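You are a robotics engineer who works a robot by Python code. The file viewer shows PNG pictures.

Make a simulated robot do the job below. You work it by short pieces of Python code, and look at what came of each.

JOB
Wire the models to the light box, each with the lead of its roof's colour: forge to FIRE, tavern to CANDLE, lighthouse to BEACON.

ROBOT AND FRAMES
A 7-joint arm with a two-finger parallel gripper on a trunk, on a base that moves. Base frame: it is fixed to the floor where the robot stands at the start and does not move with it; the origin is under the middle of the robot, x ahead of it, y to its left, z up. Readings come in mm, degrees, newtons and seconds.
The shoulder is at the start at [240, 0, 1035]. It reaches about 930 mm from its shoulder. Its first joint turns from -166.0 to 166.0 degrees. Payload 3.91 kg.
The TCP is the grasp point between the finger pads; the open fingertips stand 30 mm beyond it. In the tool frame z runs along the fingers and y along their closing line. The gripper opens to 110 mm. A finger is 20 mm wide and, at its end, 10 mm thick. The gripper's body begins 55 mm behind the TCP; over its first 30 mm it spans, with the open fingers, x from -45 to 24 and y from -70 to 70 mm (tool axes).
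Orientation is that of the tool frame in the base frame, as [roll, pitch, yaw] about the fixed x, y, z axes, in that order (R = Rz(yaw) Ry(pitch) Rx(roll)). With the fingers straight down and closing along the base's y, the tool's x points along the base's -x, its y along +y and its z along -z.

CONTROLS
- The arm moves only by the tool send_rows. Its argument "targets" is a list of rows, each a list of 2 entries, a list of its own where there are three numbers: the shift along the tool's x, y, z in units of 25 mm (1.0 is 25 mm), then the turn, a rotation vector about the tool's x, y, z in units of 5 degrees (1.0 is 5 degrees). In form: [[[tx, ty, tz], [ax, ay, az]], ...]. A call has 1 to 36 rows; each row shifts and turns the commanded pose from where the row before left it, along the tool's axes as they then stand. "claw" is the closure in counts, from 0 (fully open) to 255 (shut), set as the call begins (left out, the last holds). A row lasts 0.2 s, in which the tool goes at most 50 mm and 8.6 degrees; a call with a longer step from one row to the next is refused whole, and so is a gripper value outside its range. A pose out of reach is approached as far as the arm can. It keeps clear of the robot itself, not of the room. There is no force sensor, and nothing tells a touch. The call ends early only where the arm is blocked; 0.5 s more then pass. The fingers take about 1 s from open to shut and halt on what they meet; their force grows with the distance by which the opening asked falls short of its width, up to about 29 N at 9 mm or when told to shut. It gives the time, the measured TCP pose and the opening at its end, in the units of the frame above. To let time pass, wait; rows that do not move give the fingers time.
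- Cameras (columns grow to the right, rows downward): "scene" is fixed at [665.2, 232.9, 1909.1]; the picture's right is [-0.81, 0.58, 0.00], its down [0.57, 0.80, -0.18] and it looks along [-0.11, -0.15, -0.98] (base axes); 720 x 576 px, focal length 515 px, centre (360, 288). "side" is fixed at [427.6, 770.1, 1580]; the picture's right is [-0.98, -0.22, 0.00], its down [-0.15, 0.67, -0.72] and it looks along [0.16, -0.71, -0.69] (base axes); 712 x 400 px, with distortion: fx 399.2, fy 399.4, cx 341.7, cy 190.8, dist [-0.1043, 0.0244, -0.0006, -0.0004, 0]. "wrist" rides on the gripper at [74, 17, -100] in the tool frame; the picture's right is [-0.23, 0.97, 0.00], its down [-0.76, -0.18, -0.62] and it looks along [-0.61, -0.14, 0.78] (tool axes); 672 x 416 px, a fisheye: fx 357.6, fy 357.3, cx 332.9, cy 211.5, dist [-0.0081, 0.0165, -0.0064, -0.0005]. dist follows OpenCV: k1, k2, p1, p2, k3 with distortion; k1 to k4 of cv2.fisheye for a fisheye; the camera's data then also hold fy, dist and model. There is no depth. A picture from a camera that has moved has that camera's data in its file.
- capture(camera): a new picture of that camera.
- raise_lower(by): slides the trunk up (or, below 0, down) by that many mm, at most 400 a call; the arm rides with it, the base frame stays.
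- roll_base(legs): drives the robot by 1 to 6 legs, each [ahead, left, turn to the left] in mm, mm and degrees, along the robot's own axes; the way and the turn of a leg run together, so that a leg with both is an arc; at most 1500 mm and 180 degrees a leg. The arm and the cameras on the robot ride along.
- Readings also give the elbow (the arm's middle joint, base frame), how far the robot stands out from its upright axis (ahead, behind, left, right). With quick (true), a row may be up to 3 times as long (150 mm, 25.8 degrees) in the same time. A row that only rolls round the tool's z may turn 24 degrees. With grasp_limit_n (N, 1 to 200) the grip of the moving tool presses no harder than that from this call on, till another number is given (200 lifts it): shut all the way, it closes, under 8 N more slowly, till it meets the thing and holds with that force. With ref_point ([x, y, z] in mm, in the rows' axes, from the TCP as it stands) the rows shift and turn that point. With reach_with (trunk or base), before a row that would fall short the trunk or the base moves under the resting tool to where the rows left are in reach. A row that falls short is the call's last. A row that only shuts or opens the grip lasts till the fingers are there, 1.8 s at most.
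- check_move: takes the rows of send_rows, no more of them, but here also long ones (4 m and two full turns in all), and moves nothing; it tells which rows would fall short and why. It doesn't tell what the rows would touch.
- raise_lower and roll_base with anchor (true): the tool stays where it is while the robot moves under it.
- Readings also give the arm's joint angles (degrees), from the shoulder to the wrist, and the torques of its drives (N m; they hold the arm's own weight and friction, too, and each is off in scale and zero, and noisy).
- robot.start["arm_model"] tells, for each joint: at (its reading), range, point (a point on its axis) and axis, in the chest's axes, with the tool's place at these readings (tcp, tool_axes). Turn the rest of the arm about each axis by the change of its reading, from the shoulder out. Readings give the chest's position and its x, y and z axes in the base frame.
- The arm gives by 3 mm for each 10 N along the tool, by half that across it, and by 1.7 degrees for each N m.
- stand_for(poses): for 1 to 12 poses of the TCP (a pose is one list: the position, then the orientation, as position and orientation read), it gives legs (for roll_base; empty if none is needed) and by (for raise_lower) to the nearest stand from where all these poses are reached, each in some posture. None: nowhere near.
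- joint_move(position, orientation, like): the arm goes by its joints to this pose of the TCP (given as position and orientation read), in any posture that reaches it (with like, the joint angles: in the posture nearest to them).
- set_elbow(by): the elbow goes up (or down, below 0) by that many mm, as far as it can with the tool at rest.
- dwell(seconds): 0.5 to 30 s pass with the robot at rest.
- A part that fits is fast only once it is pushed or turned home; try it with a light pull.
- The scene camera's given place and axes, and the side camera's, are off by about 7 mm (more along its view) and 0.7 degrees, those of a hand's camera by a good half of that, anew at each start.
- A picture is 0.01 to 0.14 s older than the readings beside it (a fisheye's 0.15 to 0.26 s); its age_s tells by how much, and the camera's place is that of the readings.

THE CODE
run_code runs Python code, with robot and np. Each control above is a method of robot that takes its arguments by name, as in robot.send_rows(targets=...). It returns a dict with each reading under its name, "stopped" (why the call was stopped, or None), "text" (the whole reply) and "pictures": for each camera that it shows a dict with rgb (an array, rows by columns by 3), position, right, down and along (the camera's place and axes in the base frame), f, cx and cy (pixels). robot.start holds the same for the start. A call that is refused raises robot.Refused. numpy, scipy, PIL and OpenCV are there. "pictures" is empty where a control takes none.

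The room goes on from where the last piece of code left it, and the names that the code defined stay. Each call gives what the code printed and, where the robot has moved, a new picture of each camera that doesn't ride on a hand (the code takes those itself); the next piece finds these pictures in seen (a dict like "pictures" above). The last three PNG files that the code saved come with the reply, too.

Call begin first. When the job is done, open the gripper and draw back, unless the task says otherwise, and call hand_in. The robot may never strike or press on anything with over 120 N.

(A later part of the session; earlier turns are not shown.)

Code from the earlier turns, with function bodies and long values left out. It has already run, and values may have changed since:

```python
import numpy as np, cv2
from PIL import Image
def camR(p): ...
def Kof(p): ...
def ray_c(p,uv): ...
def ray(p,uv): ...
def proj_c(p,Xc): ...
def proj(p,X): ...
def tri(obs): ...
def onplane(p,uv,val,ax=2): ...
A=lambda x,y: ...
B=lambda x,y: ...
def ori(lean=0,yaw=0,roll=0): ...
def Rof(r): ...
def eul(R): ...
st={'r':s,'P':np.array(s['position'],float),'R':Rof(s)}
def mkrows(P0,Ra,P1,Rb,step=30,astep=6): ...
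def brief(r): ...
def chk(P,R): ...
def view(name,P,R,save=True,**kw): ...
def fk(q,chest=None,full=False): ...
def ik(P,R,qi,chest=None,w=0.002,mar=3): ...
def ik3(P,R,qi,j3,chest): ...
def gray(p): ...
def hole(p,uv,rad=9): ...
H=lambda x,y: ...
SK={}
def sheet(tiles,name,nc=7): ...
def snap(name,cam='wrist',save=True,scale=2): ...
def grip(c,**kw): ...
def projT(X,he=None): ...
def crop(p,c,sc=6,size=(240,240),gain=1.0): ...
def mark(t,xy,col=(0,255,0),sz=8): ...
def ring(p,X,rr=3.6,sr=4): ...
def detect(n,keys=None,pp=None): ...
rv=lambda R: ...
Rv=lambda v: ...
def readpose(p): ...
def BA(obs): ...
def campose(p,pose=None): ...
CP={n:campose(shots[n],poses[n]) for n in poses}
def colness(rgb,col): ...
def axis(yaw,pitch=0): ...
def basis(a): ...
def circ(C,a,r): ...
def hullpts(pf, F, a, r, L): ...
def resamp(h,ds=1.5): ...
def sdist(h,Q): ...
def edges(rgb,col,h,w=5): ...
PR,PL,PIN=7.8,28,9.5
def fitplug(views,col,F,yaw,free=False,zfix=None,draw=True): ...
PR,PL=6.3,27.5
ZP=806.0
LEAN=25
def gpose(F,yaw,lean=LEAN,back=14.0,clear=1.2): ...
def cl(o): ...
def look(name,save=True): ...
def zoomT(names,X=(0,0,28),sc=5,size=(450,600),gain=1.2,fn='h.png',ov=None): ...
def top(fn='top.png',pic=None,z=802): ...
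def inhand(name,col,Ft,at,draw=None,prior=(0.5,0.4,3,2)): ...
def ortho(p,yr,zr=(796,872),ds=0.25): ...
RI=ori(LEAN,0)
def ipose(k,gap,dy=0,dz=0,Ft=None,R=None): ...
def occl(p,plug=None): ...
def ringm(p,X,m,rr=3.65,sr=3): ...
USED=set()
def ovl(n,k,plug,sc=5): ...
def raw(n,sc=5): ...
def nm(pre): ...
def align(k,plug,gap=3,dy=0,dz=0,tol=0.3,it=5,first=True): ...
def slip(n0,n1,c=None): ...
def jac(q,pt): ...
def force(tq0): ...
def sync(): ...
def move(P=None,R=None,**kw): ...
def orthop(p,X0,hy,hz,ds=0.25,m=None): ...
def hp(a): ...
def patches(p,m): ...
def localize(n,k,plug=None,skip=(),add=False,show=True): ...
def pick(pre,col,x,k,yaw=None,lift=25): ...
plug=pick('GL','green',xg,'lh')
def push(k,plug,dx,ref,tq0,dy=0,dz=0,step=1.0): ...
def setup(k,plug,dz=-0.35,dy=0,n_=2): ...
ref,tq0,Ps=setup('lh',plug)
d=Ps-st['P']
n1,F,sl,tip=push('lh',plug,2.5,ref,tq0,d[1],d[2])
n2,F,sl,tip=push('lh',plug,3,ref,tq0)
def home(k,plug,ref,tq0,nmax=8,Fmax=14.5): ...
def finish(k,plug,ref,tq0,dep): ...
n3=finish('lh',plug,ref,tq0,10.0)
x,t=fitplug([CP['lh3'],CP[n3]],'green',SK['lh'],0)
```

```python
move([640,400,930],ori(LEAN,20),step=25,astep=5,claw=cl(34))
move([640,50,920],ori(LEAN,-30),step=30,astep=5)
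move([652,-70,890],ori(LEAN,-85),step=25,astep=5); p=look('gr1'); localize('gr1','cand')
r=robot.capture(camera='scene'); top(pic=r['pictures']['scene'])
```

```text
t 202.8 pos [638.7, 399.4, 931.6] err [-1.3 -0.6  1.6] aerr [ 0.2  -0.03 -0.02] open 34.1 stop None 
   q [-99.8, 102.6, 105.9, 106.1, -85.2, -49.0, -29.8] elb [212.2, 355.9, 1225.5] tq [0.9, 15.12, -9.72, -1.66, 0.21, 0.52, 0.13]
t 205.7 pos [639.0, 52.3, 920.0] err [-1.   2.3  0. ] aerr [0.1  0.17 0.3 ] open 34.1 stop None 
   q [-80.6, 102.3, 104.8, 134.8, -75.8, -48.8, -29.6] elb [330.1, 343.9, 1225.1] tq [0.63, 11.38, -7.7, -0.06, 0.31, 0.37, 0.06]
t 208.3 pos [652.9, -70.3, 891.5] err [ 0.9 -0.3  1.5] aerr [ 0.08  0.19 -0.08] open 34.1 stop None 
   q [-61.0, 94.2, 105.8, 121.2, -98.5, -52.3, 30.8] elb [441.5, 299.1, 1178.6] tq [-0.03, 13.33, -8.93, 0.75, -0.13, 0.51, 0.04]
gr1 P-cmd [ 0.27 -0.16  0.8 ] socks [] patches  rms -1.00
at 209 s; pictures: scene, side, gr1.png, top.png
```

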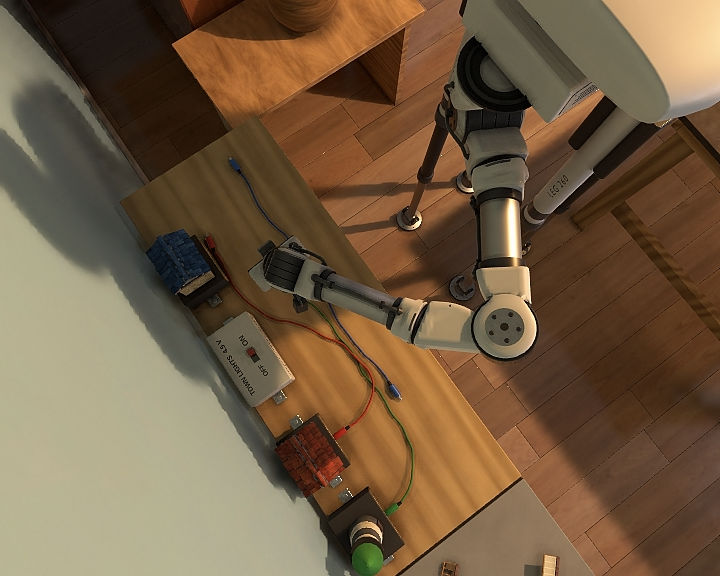

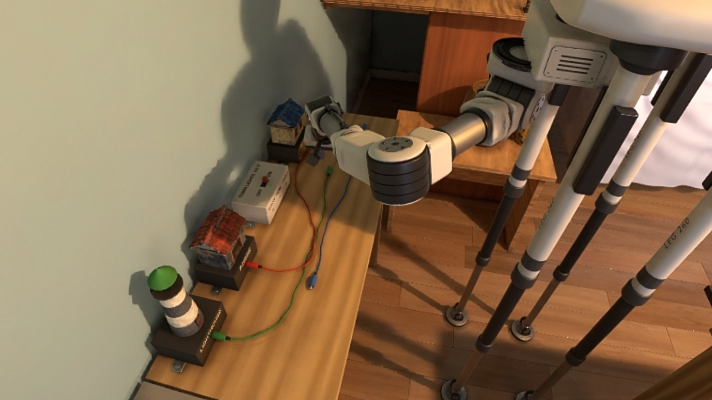

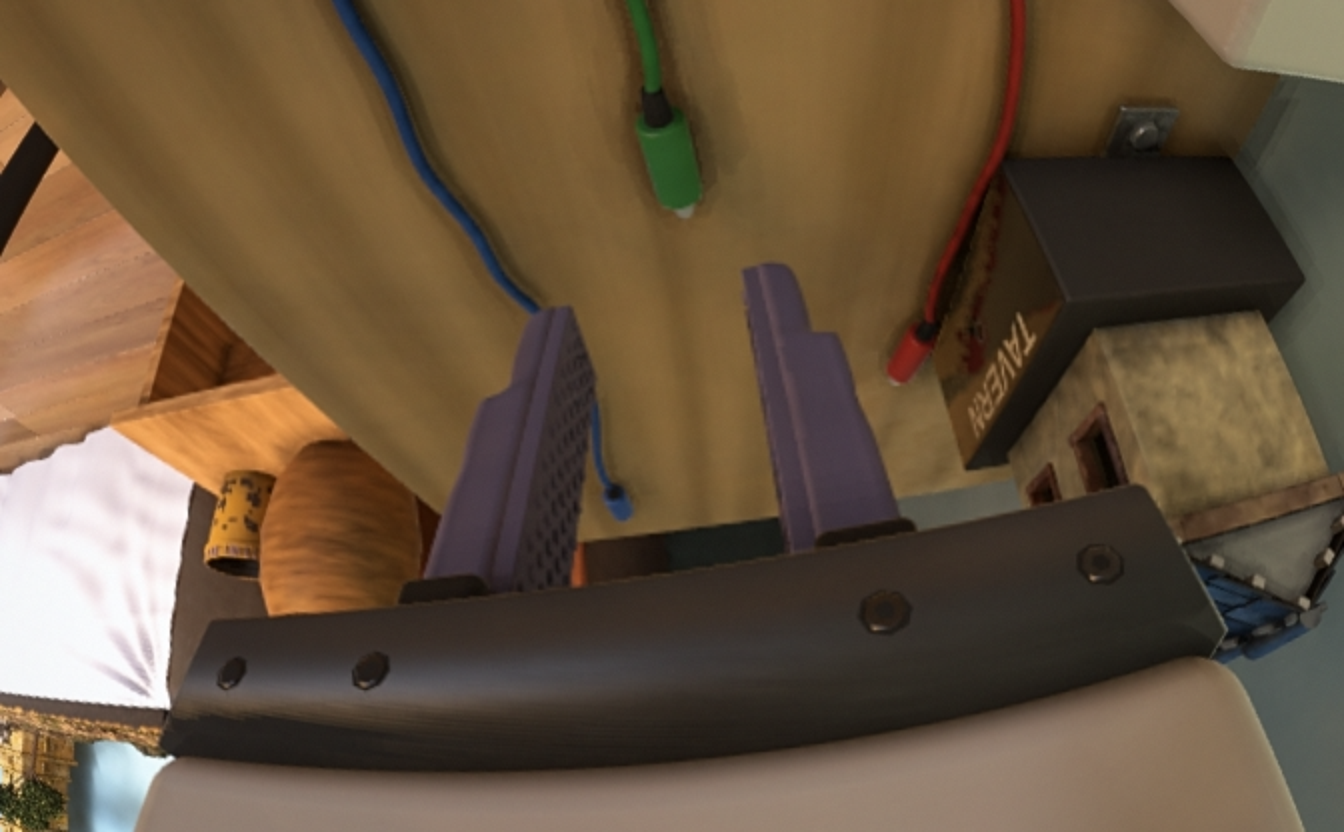

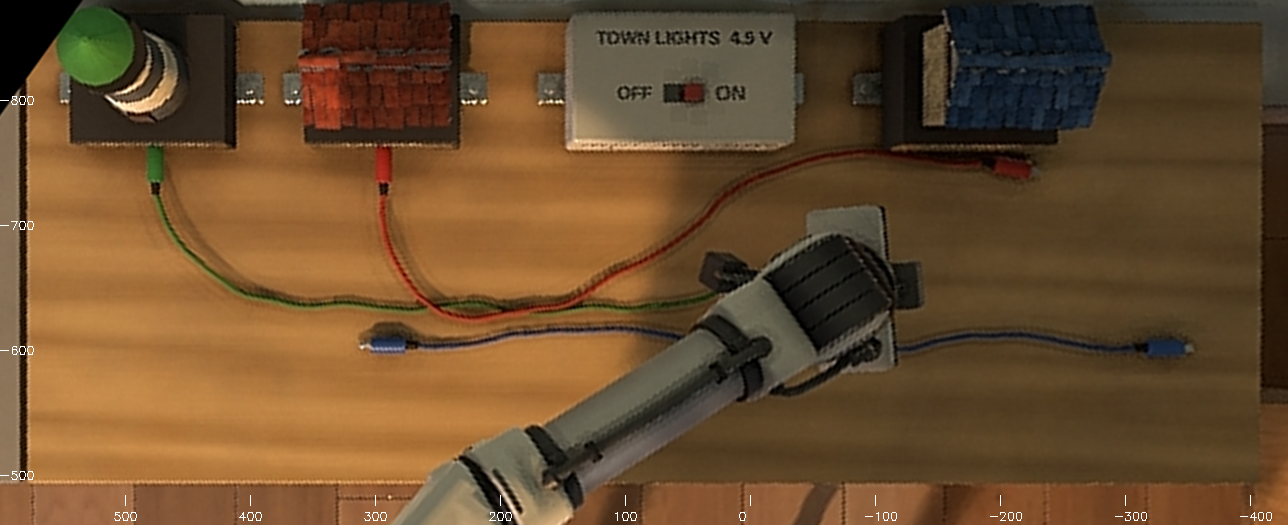

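```python
def guess(n,rear,front):
    a=onplane(CP[n],H(*rear),ZP); b=onplane(CP[n],H(*front),ZP); yaw=np.degrees(np.arctan2(*(b-a)[[1,0]])); return a+axis(yaw)*PL,yaw
F,yw=guess('gr1',(659,122),(684,210)); print(F,yw)
x,t=fitplug([CP['gr1']],'green',F,yw,zfix=ZP)
P,R=gpose(x[:3],x[3]); move(P+[0,0,22],R,step=10); look('gr2',False); localize('gr2','tav')
x,t2=fitplug([CP['gr2']],'green',x[:3],x[3],zfix=ZP); sheet(t+t2,'h2.png',2)
plug=pick('GR','green',x,'tav')
```

```text
[ 660.11 -103.12  806.  ] -85.39853675872907
green F [ 660.03 -102.14  806.  ] yaw,pitch,r,L [-85.99  -0.04   6.3   27.5 ] med res 0.24
t 210.1 pos [658.0, -75.1, 855.7] err [-0.17  0.43  1.48] aerr [ 0.09  0.19 -0.09] open 34.1 stop None 
   q [-58.9, 90.5, 109.3, 118.1, -94.9, -50.9, 32.2] elb [456.6, 289.9, 1153.4] tq [0.89, 12.96, -8.79, 1.0, -0.16, 0.39, 0.09]
gr2 P-cmd [0.21 0.57 0.76] socks [] patches  rms -1.00
green F [ 660.11 -103.21  806.  ] yaw,pitch,r,L [-85.99  -0.13   6.3   27.5 ] med res 0.49
GRa P-cmd [ 0.47 -0.48 -0.06] socks [] patches  rms -1.00
green F [ 661.31 -102.3   806.  ] yaw,pitch,r,L [-85.18  -0.33   6.3   27.5 ] med res 0.49
F in tool [-11.74   0.68  34.86] nominal [-13.1    0.    35.03] axis [-0.91  0.    0.42]
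open 11.6
t 216.6 pos [659.0, -78.0, 858.5] err [ 0.76 -1.4   1.28] aerr [0.09 0.1  0.05] open 11.6 stop None 
   q [-59.0, 90.1, 108.5, 118.4, -94.4, -51.8, 31.5] elb [455.3, 291.7, 1152.5] tq [0.6, 13.15, -9.19, 1.7, -0.16, 0.37, 0.05]
slip [-0.19 -0.19]
at 217 s; pictures: scene, side, h2.png, h.png
```

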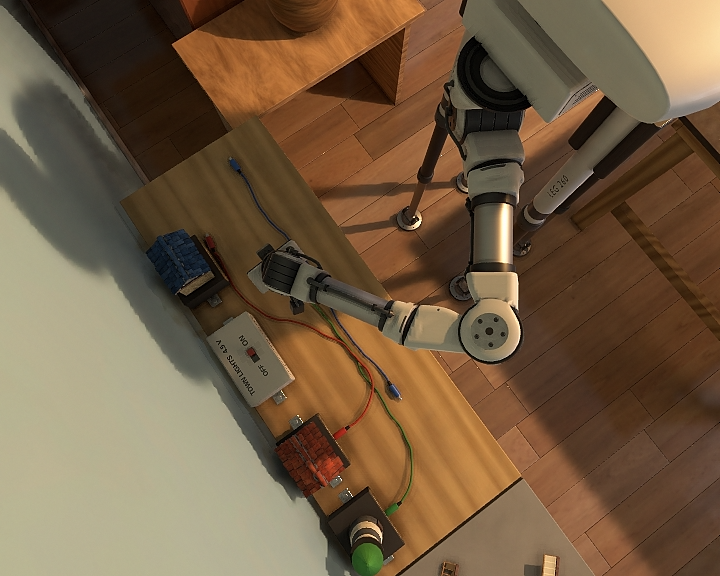

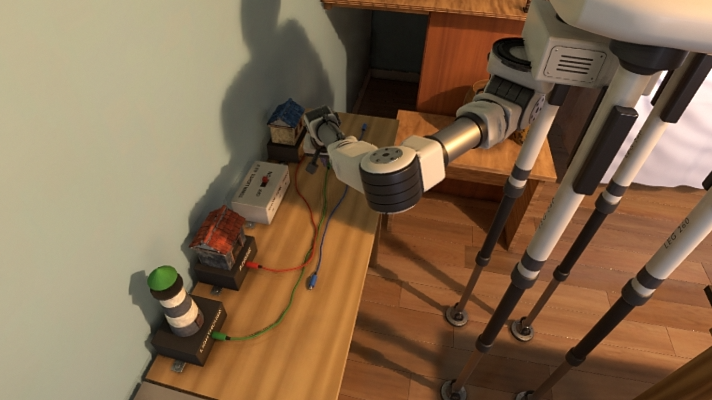

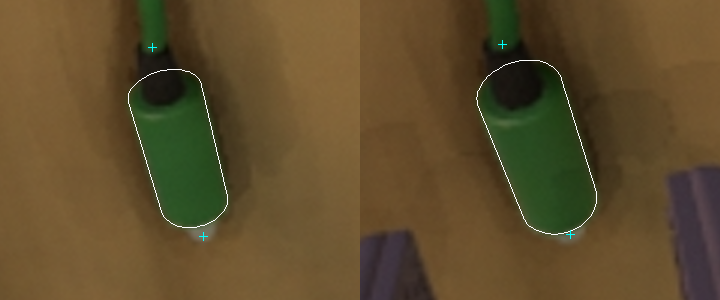

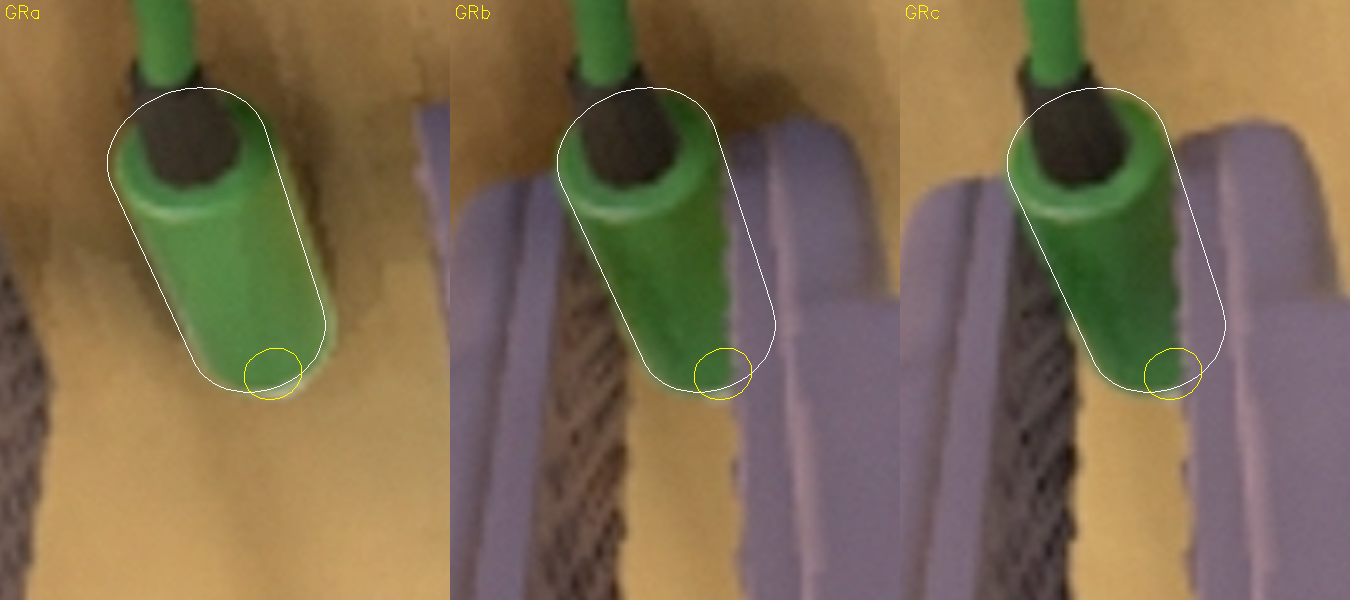

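```python
plug=(np.array([-12.4,0,35.4]),plug[1])
move([660,-35,915],ori(LEAN,-75),step=12,astep=3)
move([675,50,930],ori(LEAN,-40),step=12,astep=3)
move(ipose('beac',45,5,45,plug[0]),ori(LEAN,-8),step=12,astep=3); look('gr3'); print(slip('GRc','gr3'))
r=robot.capture(camera='scene'); top(pic=r['pictures']['scene'])
```

```text
t 219.0 pos [659.2, -36.2, 915.3] err [-0.8 -1.2  0.3] aerr [ 0.07  0.11 -0.24] open 11.6 stop None 
   q [-67.1, 94.8, 102.2, 123.3, -97.2, -53.9, 23.3] elb [412.2, 317.9, 1185.6] tq [0.92, 12.27, -8.81, 0.02, -0.12, 0.42, 0.14]
t 221.7 pos [675.6, 50.8, 930.7] err [0.6 0.8 0.7] aerr [ 0.01 -0.13  0.14] open 11.6 stop None 
   q [-77.7, 100.0, 101.6, 126.8, -86.8, -50.0, -10.1] elb [347.1, 339.4, 1210.6] tq [0.54, 11.77, -8.82, -0.22, 0.01, 0.44, 0.13]
t 224.4 pos [679.0, 119.9, 898.8] err [-0.1   0.11  1.09] aerr [ 0.19  0.07 -0.02] open 11.6 stop None 
   q [-81.2, 99.4, 106.2, 127.2, -69.1, -52.6, -45.9] elb [331.0, 344.3, 1201.3] tq [1.01, 12.92, -8.61, 0.29, 0.34, 0.36, 0.1]
[ 0.31 -0.06]
at 225 s; pictures: scene, side, gr3.png, top.png
```

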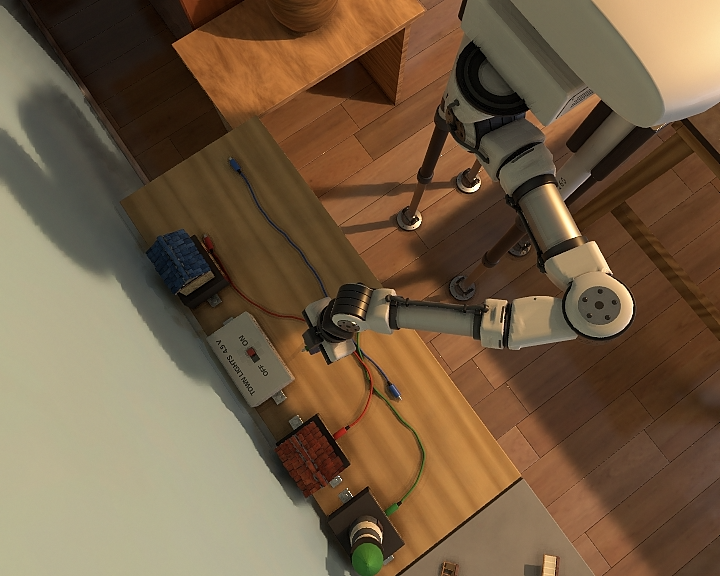

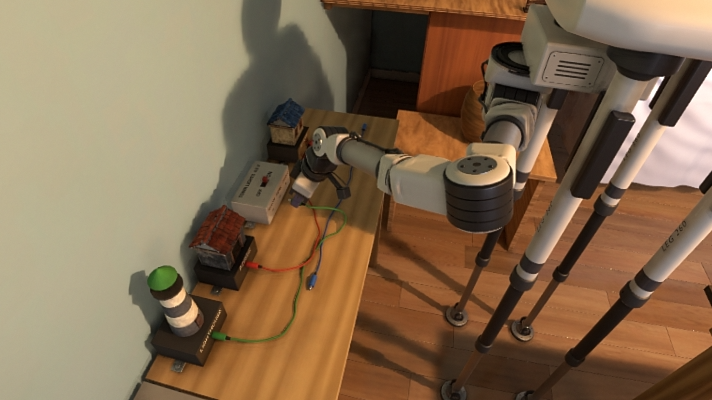

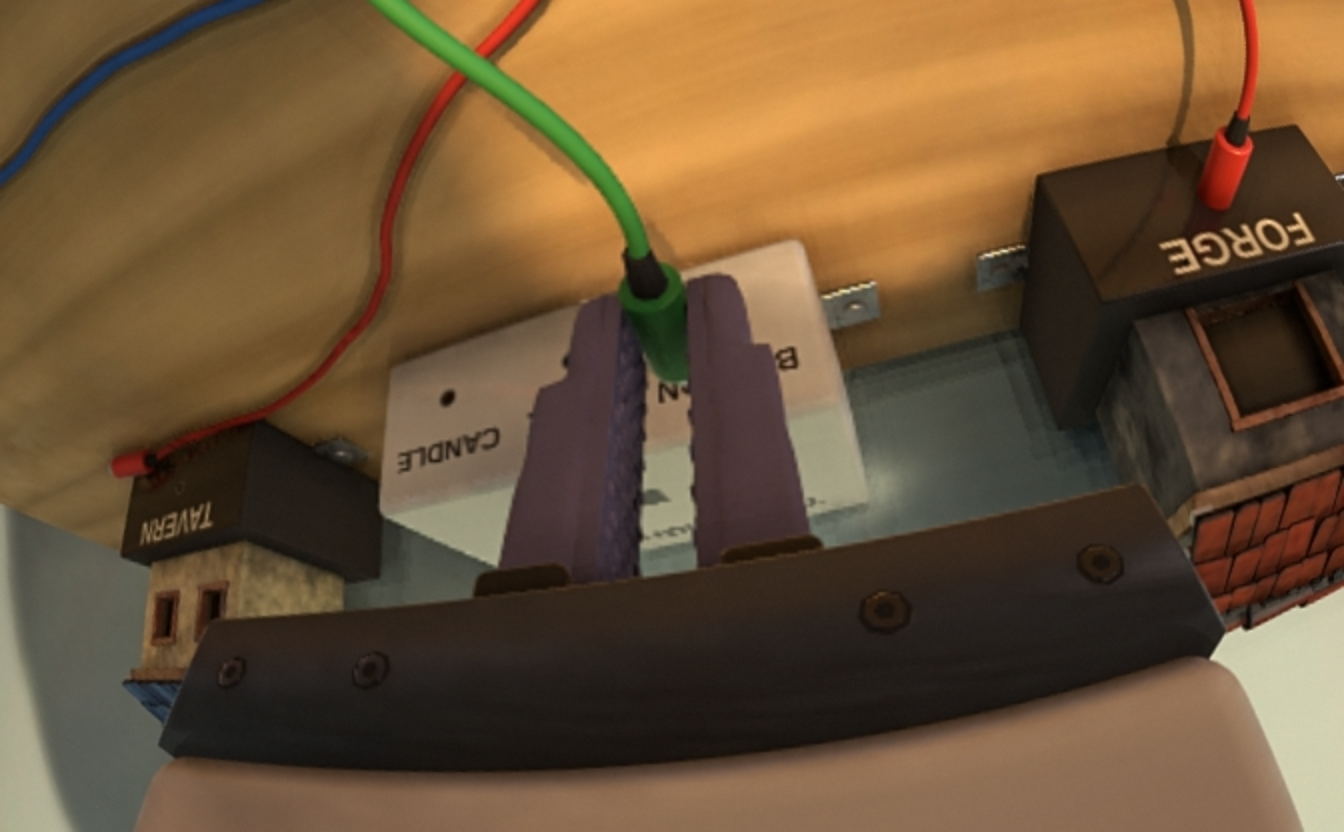

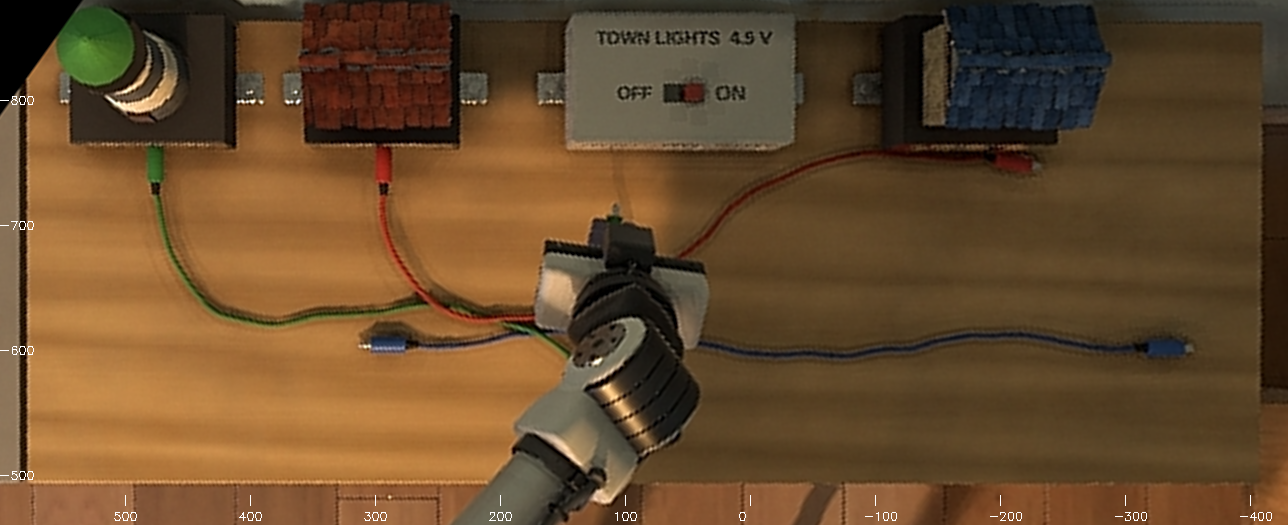

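```python
move(ipose('beac',15,0,0,plug[0]),RI,step=8,astep=3)
ref,tq0,Ps=setup('beac',plug,dz=-0.25); print('slip',slip('GRc',ref)); d=Ps-st['P']
n1,F,sl,tip=push('beac',plug,2.5,ref,tq0,d[1],d[2]); n2,F,sl,tip=push('beac',plug,3,ref,tq0)
sheet([ovl(ref,'beac',plug),raw(n1),raw(n2)],'h.png',3)
```

```text
t 226.8 pos [708.2, 114.4, 854.1] err [-0.9  -0.39  1.39] aerr [-0.18  0.3   0.02] open 11.6 stop None 
   q [-74.9, 94.1, 109.9, 121.4, -61.1, -55.3, -57.1] elb [367.1, 339.1, 1160.6] tq [0.23, 13.37, -8.84, 1.04, 0.46, 0.37, 0.16]
beac_1 P-cmd [ 0.36 -0.02  0.78] socks ['cand', 'fire'] patches ttccccfff rms 0.12 TIP [-3.13 -0.01  0.42]
beac_2 P-cmd [-0.35 -0.63  1.39] socks ['cand', 'fire'] patches ttccccfff rms 0.12 TIP [-2.36 -0.62  0.35]
slip [0.31 0.19]
beac_3 P-cmd [ 0.19 -0.24  0.26] socks ['cand', 'fire'] patches tccccfff rms 0.12 TIP [ 0.69  0.08 -1.07]
     cmd depth 0.6 slip [0.06 0.06] F [ 0.   -0.01 -0.  ]
beac_4 P-cmd [-0.68 -0.16  0.47] socks ['cand', 'fire'] patches tccccfff rms 0.12 TIP [ 2.78  0.17 -0.9 ]
     cmd depth 3.6 slip [-0.06 -0.31] F [2.25 0.88 0.23]
at 233 s; pictures: scene, side, h.png
```

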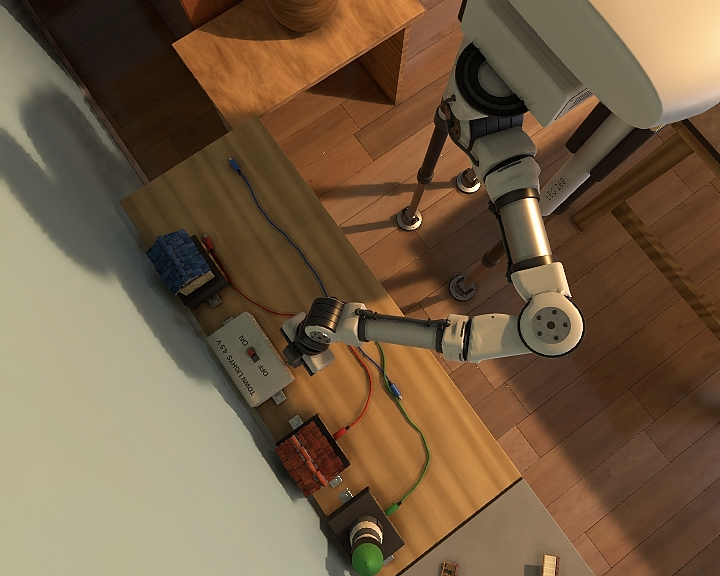

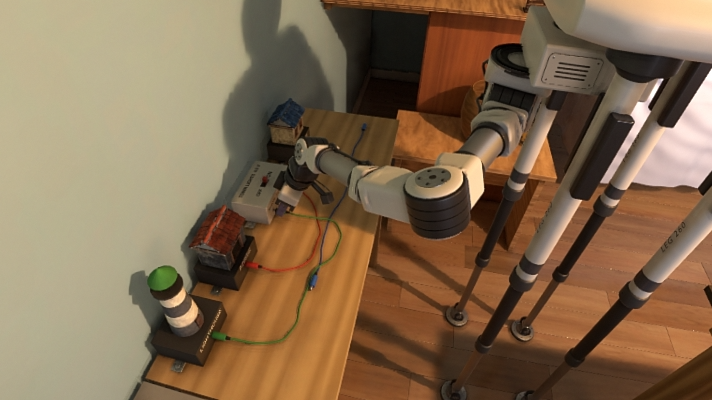

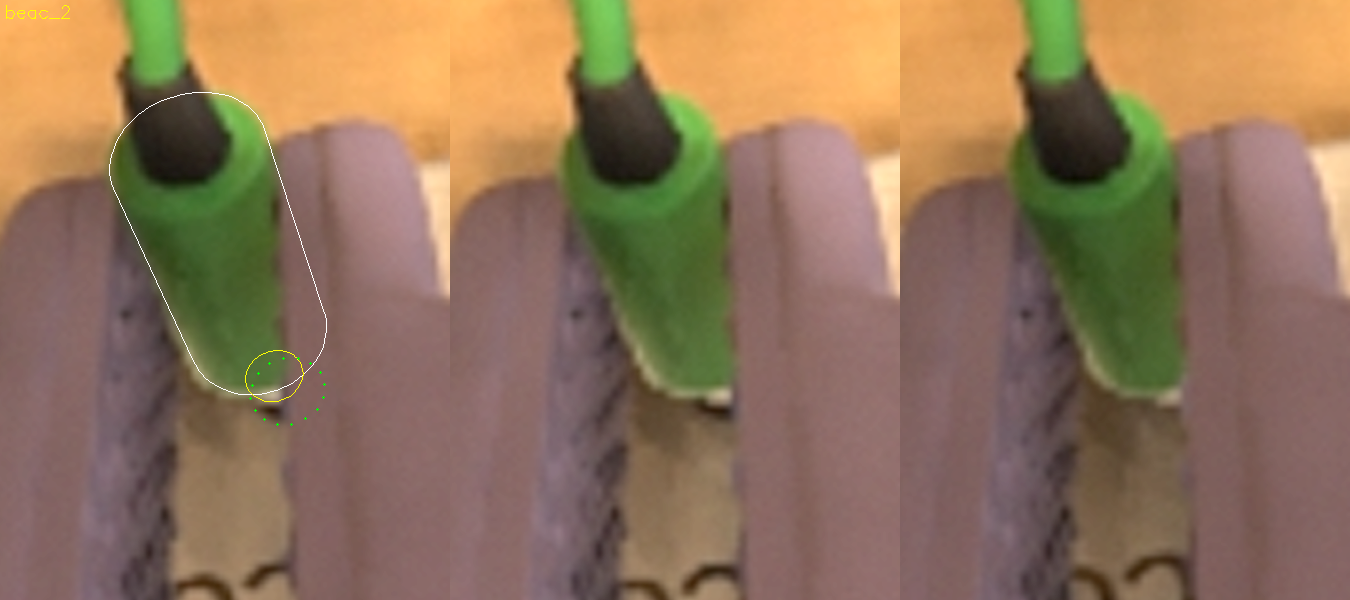

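```python
move(st['P']+[0,0,0.3],show=False)
tip=home('beac',plug,ref,tq0)
```

```text
beac_5 P-cmd [-0.91 -0.28  0.22] socks ['cand', 'fire'] patches tccccfff rms 0.10 TIP [ 4.51  0.14 -0.9 ]
     cmd depth 5.6 slip [ 0.06 -0.19] F [ 4.56 -0.56  0.57]
beac_6 P-cmd [-1.83 -0.16  0.32] socks ['cand', 'fire'] patches ccccfff rms 0.11 TIP [ 5.51  0.16 -0.91]
     cmd depth 7.6 slip [-0.06 -0.31] F [ 7.17  0.4  -0.09]
beac_7 P-cmd [-2.65 -0.38  0.44] socks ['cand', 'fire'] patches ccccfff rms 0.12 TIP [ 6.58  0.09 -0.92]
     cmd depth 9.6 slip [-0.06 -0.31] F [ 9.03 -0.89  0.61]
beac_8 P-cmd [-2.4  -0.28  0.49] socks ['cand', 'fire'] patches ccccfff rms 0.11 TIP [ 8.85  0.15 -0.86]
     cmd depth 11.6 slip [-0.06 -0.19] F [ 6.79 -0.63  2.82]
beac_9 P-cmd [-2.64 -0.3   0.53] socks ['cand', 'fire'] patches ccccfff rms 0.12 TIP [10.59  0.13 -0.84]
     cmd depth 13.6 slip [-0.06 -0.19] F [ 7.19 -0.72  2.97]
beac_10 P-cmd [-3.75 -0.59  0.34] socks ['cand', 'fire'] patches ccccff rms 0.17 TIP [11.31 -0.27 -1.26]
     cmd depth 15.6 slip [-0.06 -0.19] F [13.77 -0.38  0.38]
beac_11 P-cmd [-5.7  -0.5   0.38] socks ['cand', 'fire'] patches cccff rms 0.18 TIP [11.32 -0.23 -1.27]
     cmd depth 17.6 slip [-0.19 -0.31] F [17.46 -0.09  0.35]
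at 242 s; pictures: scene, side, h.png
```

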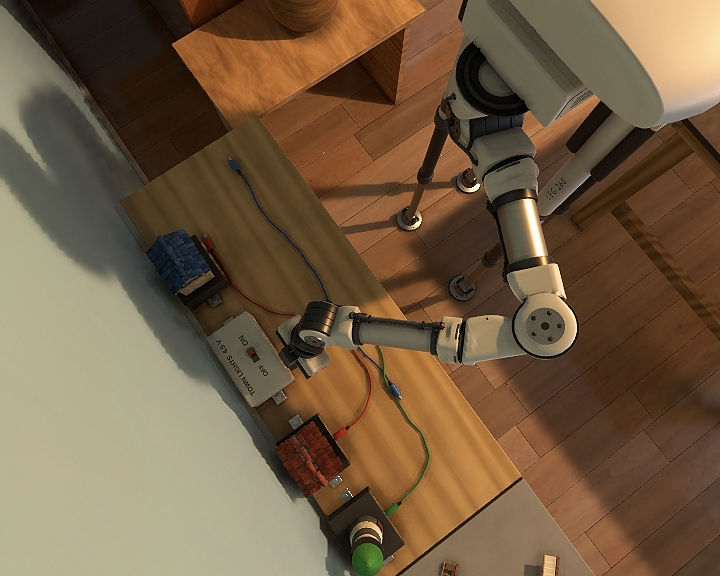

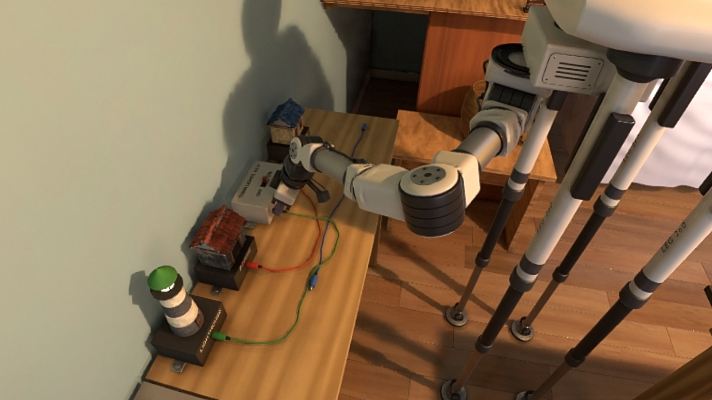

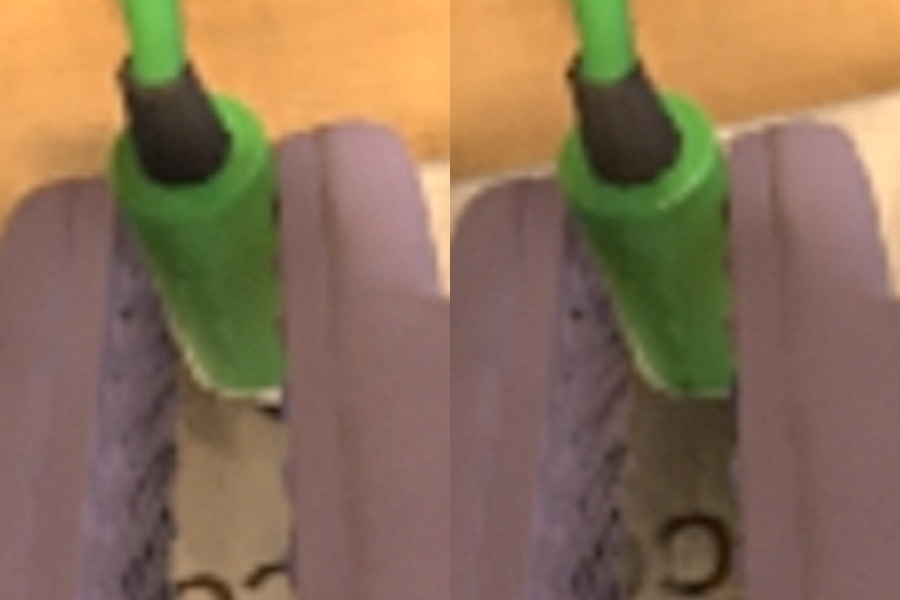

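```python
n3=finish('beac',plug,ref,tq0,10.2)
move([660,20,930],ori(LEAN,-20),step=20,astep=4)
move([690,-40,900],ori(LEAN,-60),step=20,astep=4); look('rr1'); localize('rr1','cand')
r=robot.capture(camera='scene'); top(pic=r['pictures']['scene'])
r=robot.capture(camera='side'); Image.fromarray(r['pictures']['side']['rgb']).crop((120,80,420,400)).resize((900,960),Image.LANCZOS).save('b.png')
```

```text
beac_12 P-cmd [ 1.29 -0.14  0.46] socks ['cand', 'fire'] patches ccccfff rms 0.12 TIP [10.52  0.19 -0.66]
     cmd depth 9.4 slip [0.06 0.31] F [ 0.64 -0.16  3.59]
beac_13 P-cmd [-3.41 -0.16  0.66] socks ['cand', 'fire'] patches ccccfff rms 0.14 TIP [10.61  0.18 -0.72]
     cmd depth 14.4 slip [0.06 0.44] F [10.26 -0.29  1.8 ]
beac_14 P-cmd [-0.52 -0.21  0.37] socks ['cand', 'fire'] patches ccccfff rms 0.10 TIP [10.59  0.15 -0.63]
     cmd depth 11.2 slip [0.06 0.31] F [ 0.93 -0.46  0.31]
open 32.2
beac_16 P-cmd [ 0.21 -0.66  0.85] socks ['cand', 'fire'] patches ccccffbbffff rms 0.13
t 254.1 pos [659.3, 18.4, 932.4] err [-0.7 -1.6  2.4] aerr [-0.05  0.12  0.16] open 32.2 stop None 
   q [-73.5, 101.3, 100.7, 134.4, -71.9, -56.3, -47.9] elb [374.5, 329.6, 1212.2] tq [0.66, 11.24, -8.31, -0.6, 0.25, 0.44, 0.15]
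t 256.5 pos [690.8, -40.3, 901.1] err [ 0.8 -0.3  1.1] aerr [-0.05  0.08 -0.24] open 32.2 stop None 
   q [-64.1, 95.8, 103.7, 121.4, -89.7, -50.3, 4.1] elb [429.3, 305.3, 1181.2] tq [0.37, 12.8, -9.18, 0.3, -0.05, 0.45, 0.08]
rr1 P-cmd [0.63 0.41 0.51] socks ['cand'] patches ccc rms 0.12
at 257 s; pictures: scene, side, rr1.png, top.png, b.png
```

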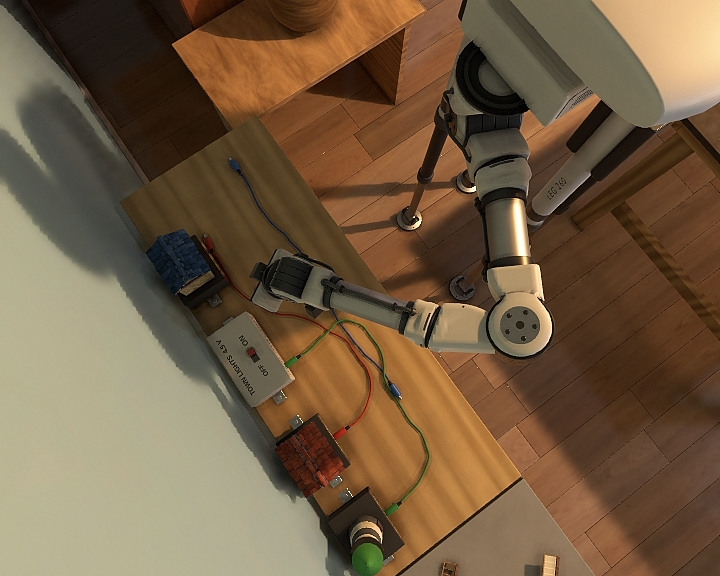

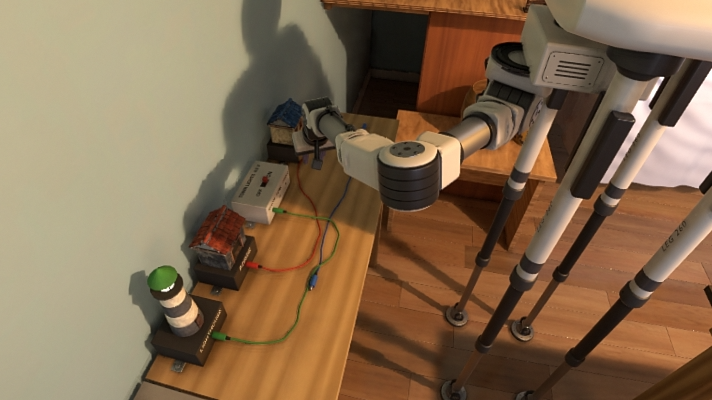

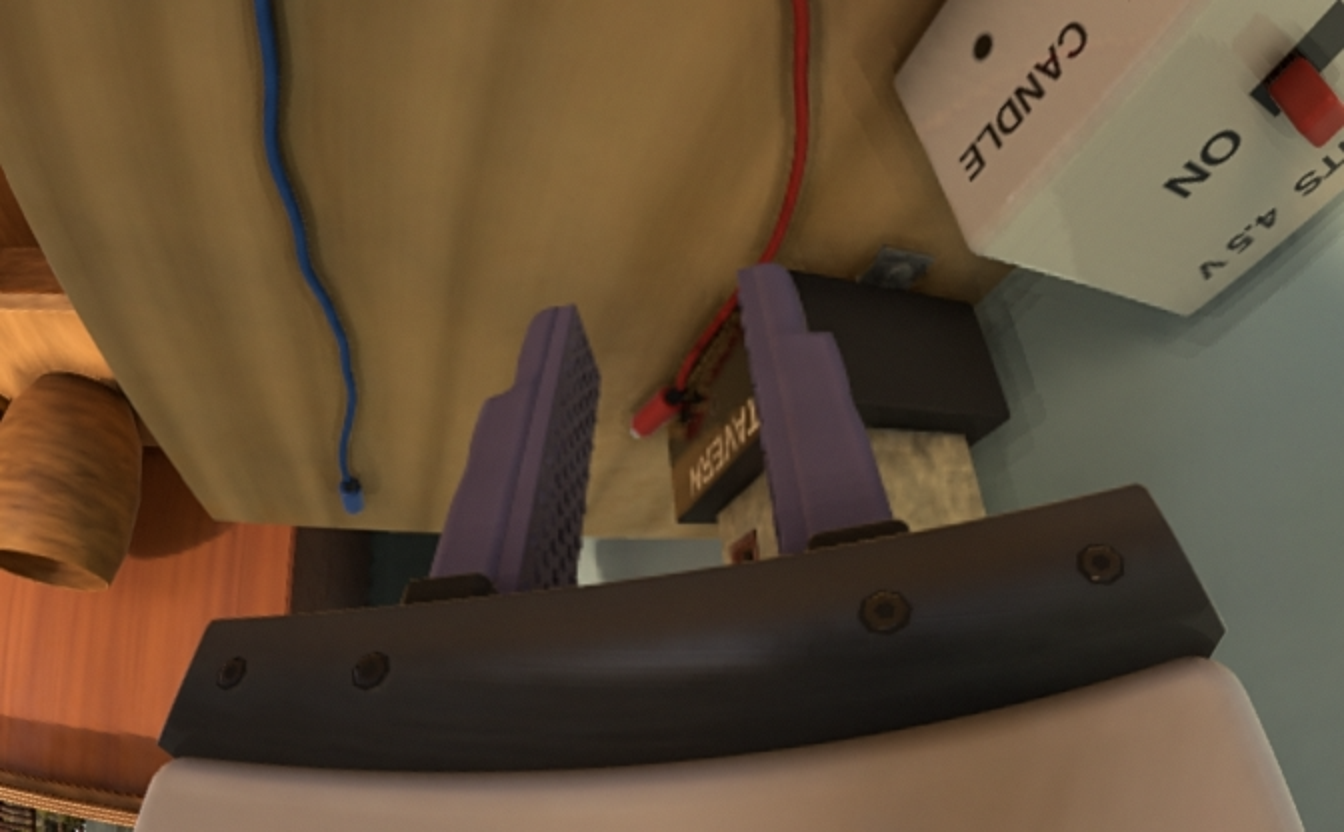

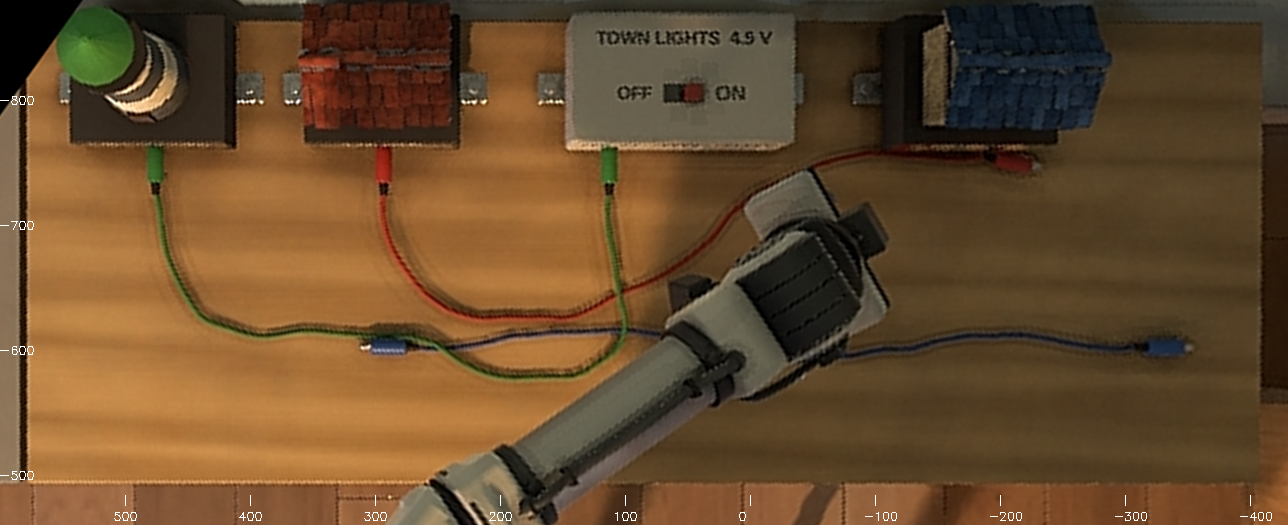

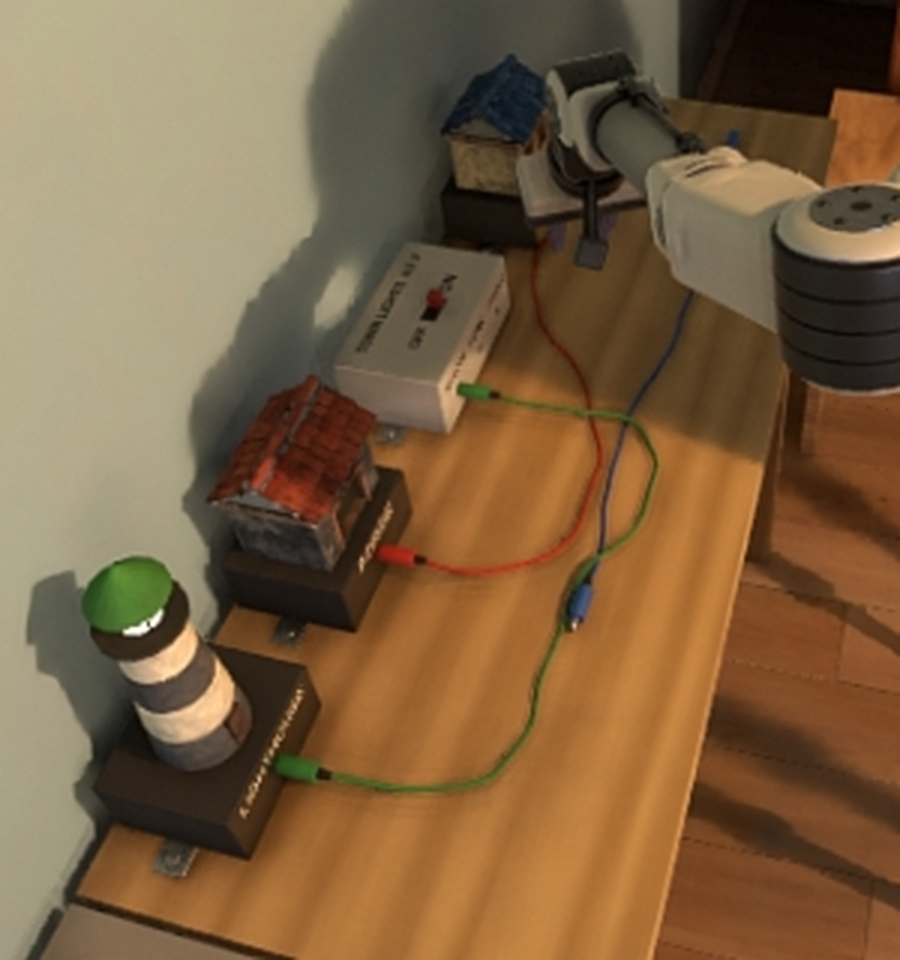

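```python
def trace(n,col,z=801.7,xr=(500,760),yr=(-420,300),th=None):
    p=CP[n]; cn=colness(p['rgb'],col); m=(cn>{'red':0.22,'blue':0.12,'green':0.1}[col])&~occl(p)
    vs,us=np.nonzero(m); X=np.array([onplane(p,(u,v),z) for u,v in zip(us,vs)]); k=(X[:,0]>xr[0])&(X[:,0]<xr[1])&(X[:,1]>yr[0])&(X[:,1]<yr[1]); return X[k]
for n in ('rr1','beac_16'):
    X=trace(n,'red')
    print(n,[(y,round(float(np.median(X[abs(X[:,1]-y)<2,0])),1)) for y in range(-60,70,10) if (abs(X[:,1]-y)<2).sum()>3])
```

```text
rr1 [(-60, 749.5), (-50, 745.9), (-40, 741.4), (-30, 736.1), (-20, 731.5), (-10, 726.8)]
beac_16 [(-60, 749.6), (-50, 745.9), (-40, 741.1), (-30, 736.4), (-20, 731.5), (-10, 726.7), (0, 720.4), (10, 712.2), (20, 701.7), (30, 688.9), (40, 679.7), (50, 671.6)]
at 257 s; pictures: none, as the robot has not moved
```

```python
def cpose(xy,yaw,lean=8,clear=0.3):
    R=ori(lean,yaw); tip=np.array([xy[0],xy[1],799.6+clear+10*np.sin(np.radians(lean))])+axis(yaw)*4; return tip-30*R[:,2],R
P,R=cpose((712.2,10),-48)
move(P+[-10,0,50],R,step=15,astep=4,claw=cl(22)); move(P+[0,0,15],R,step=10); look('rr2'); localize('rr2','cand')
move(P+[0,0,3],R,step=5,show=False); move(P+[0,0,-0.6],R,step=2); look('rr3',False); localize('rr3','cand')
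print(grip(255,grasp_limit_n=15)); look('rr4',False)
move(P+[-10,0,20],R,step=8); look('rr5')
sheet([raw(n) for n in('rr3','rr4','rr5')],'h.png',3)
```

```text
t 258.8 pos [701.9, 9.0, 882.2] err [-0.18 -1.13  1.2 ] aerr [ 0.06 -0.21  0.23] open 22.2 stop None 
   q [-58.0, 101.4, 107.7, 114.7, -92.1, -61.3, -7.0] elb [454.9, 285.0, 1209.7] tq [-0.22, 14.62, -9.03, -0.14, 0.05, 0.09, 0.13]
t 260.0 pos [712.2, 10.8, 847.0] err [0.12 0.67 1.  ] aerr [-0.02 -0.28  0.23] open 22.2 stop None 
   q [-55.9, 98.7, 111.1, 111.5, -89.4, -59.2, -6.4] elb [467.6, 279.0, 1187.9] tq [0.66, 14.55, -8.83, -0.27, 0.12, 0.21, 0.08]
rr2 P-cmd [0.3  0.11 1.26] socks ['fire'] patches ccfffbbb rms 0.13
t 262.5 pos [712.6, 9.2, 831.5] err [ 0.52 -0.93  1.1 ] aerr [ 0.05 -0.35  0.24] open 22.2 stop None 
   q [-55.4, 97.2, 112.5, 110.8, -87.5, -58.5, -6.9] elb [469.4, 277.0, 1177.4] tq [0.55, 14.71, -8.45, 0.14, 0.09, 0.19, 0.05]
rr3 P-cmd [ 0.49 -0.63  0.87] socks ['fire'] patches fffb rms 0.17
3.5
t 267.4 pos [702.9, 11.9, 852.3] err [0.82 1.77 1.3 ] aerr [-0.21  0.08  0.17] open 3.5 stop None 
   q [-57.1, 98.5, 111.1, 113.0, -89.0, -59.3, -6.9] elb [462.6, 282.4, 1193.7] tq [0.85, 14.08, -9.19, -0.47, 0.01, 0.08, 0.13]
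at 268 s; pictures: scene, side, rr2.png, rr5.png, h.png
```

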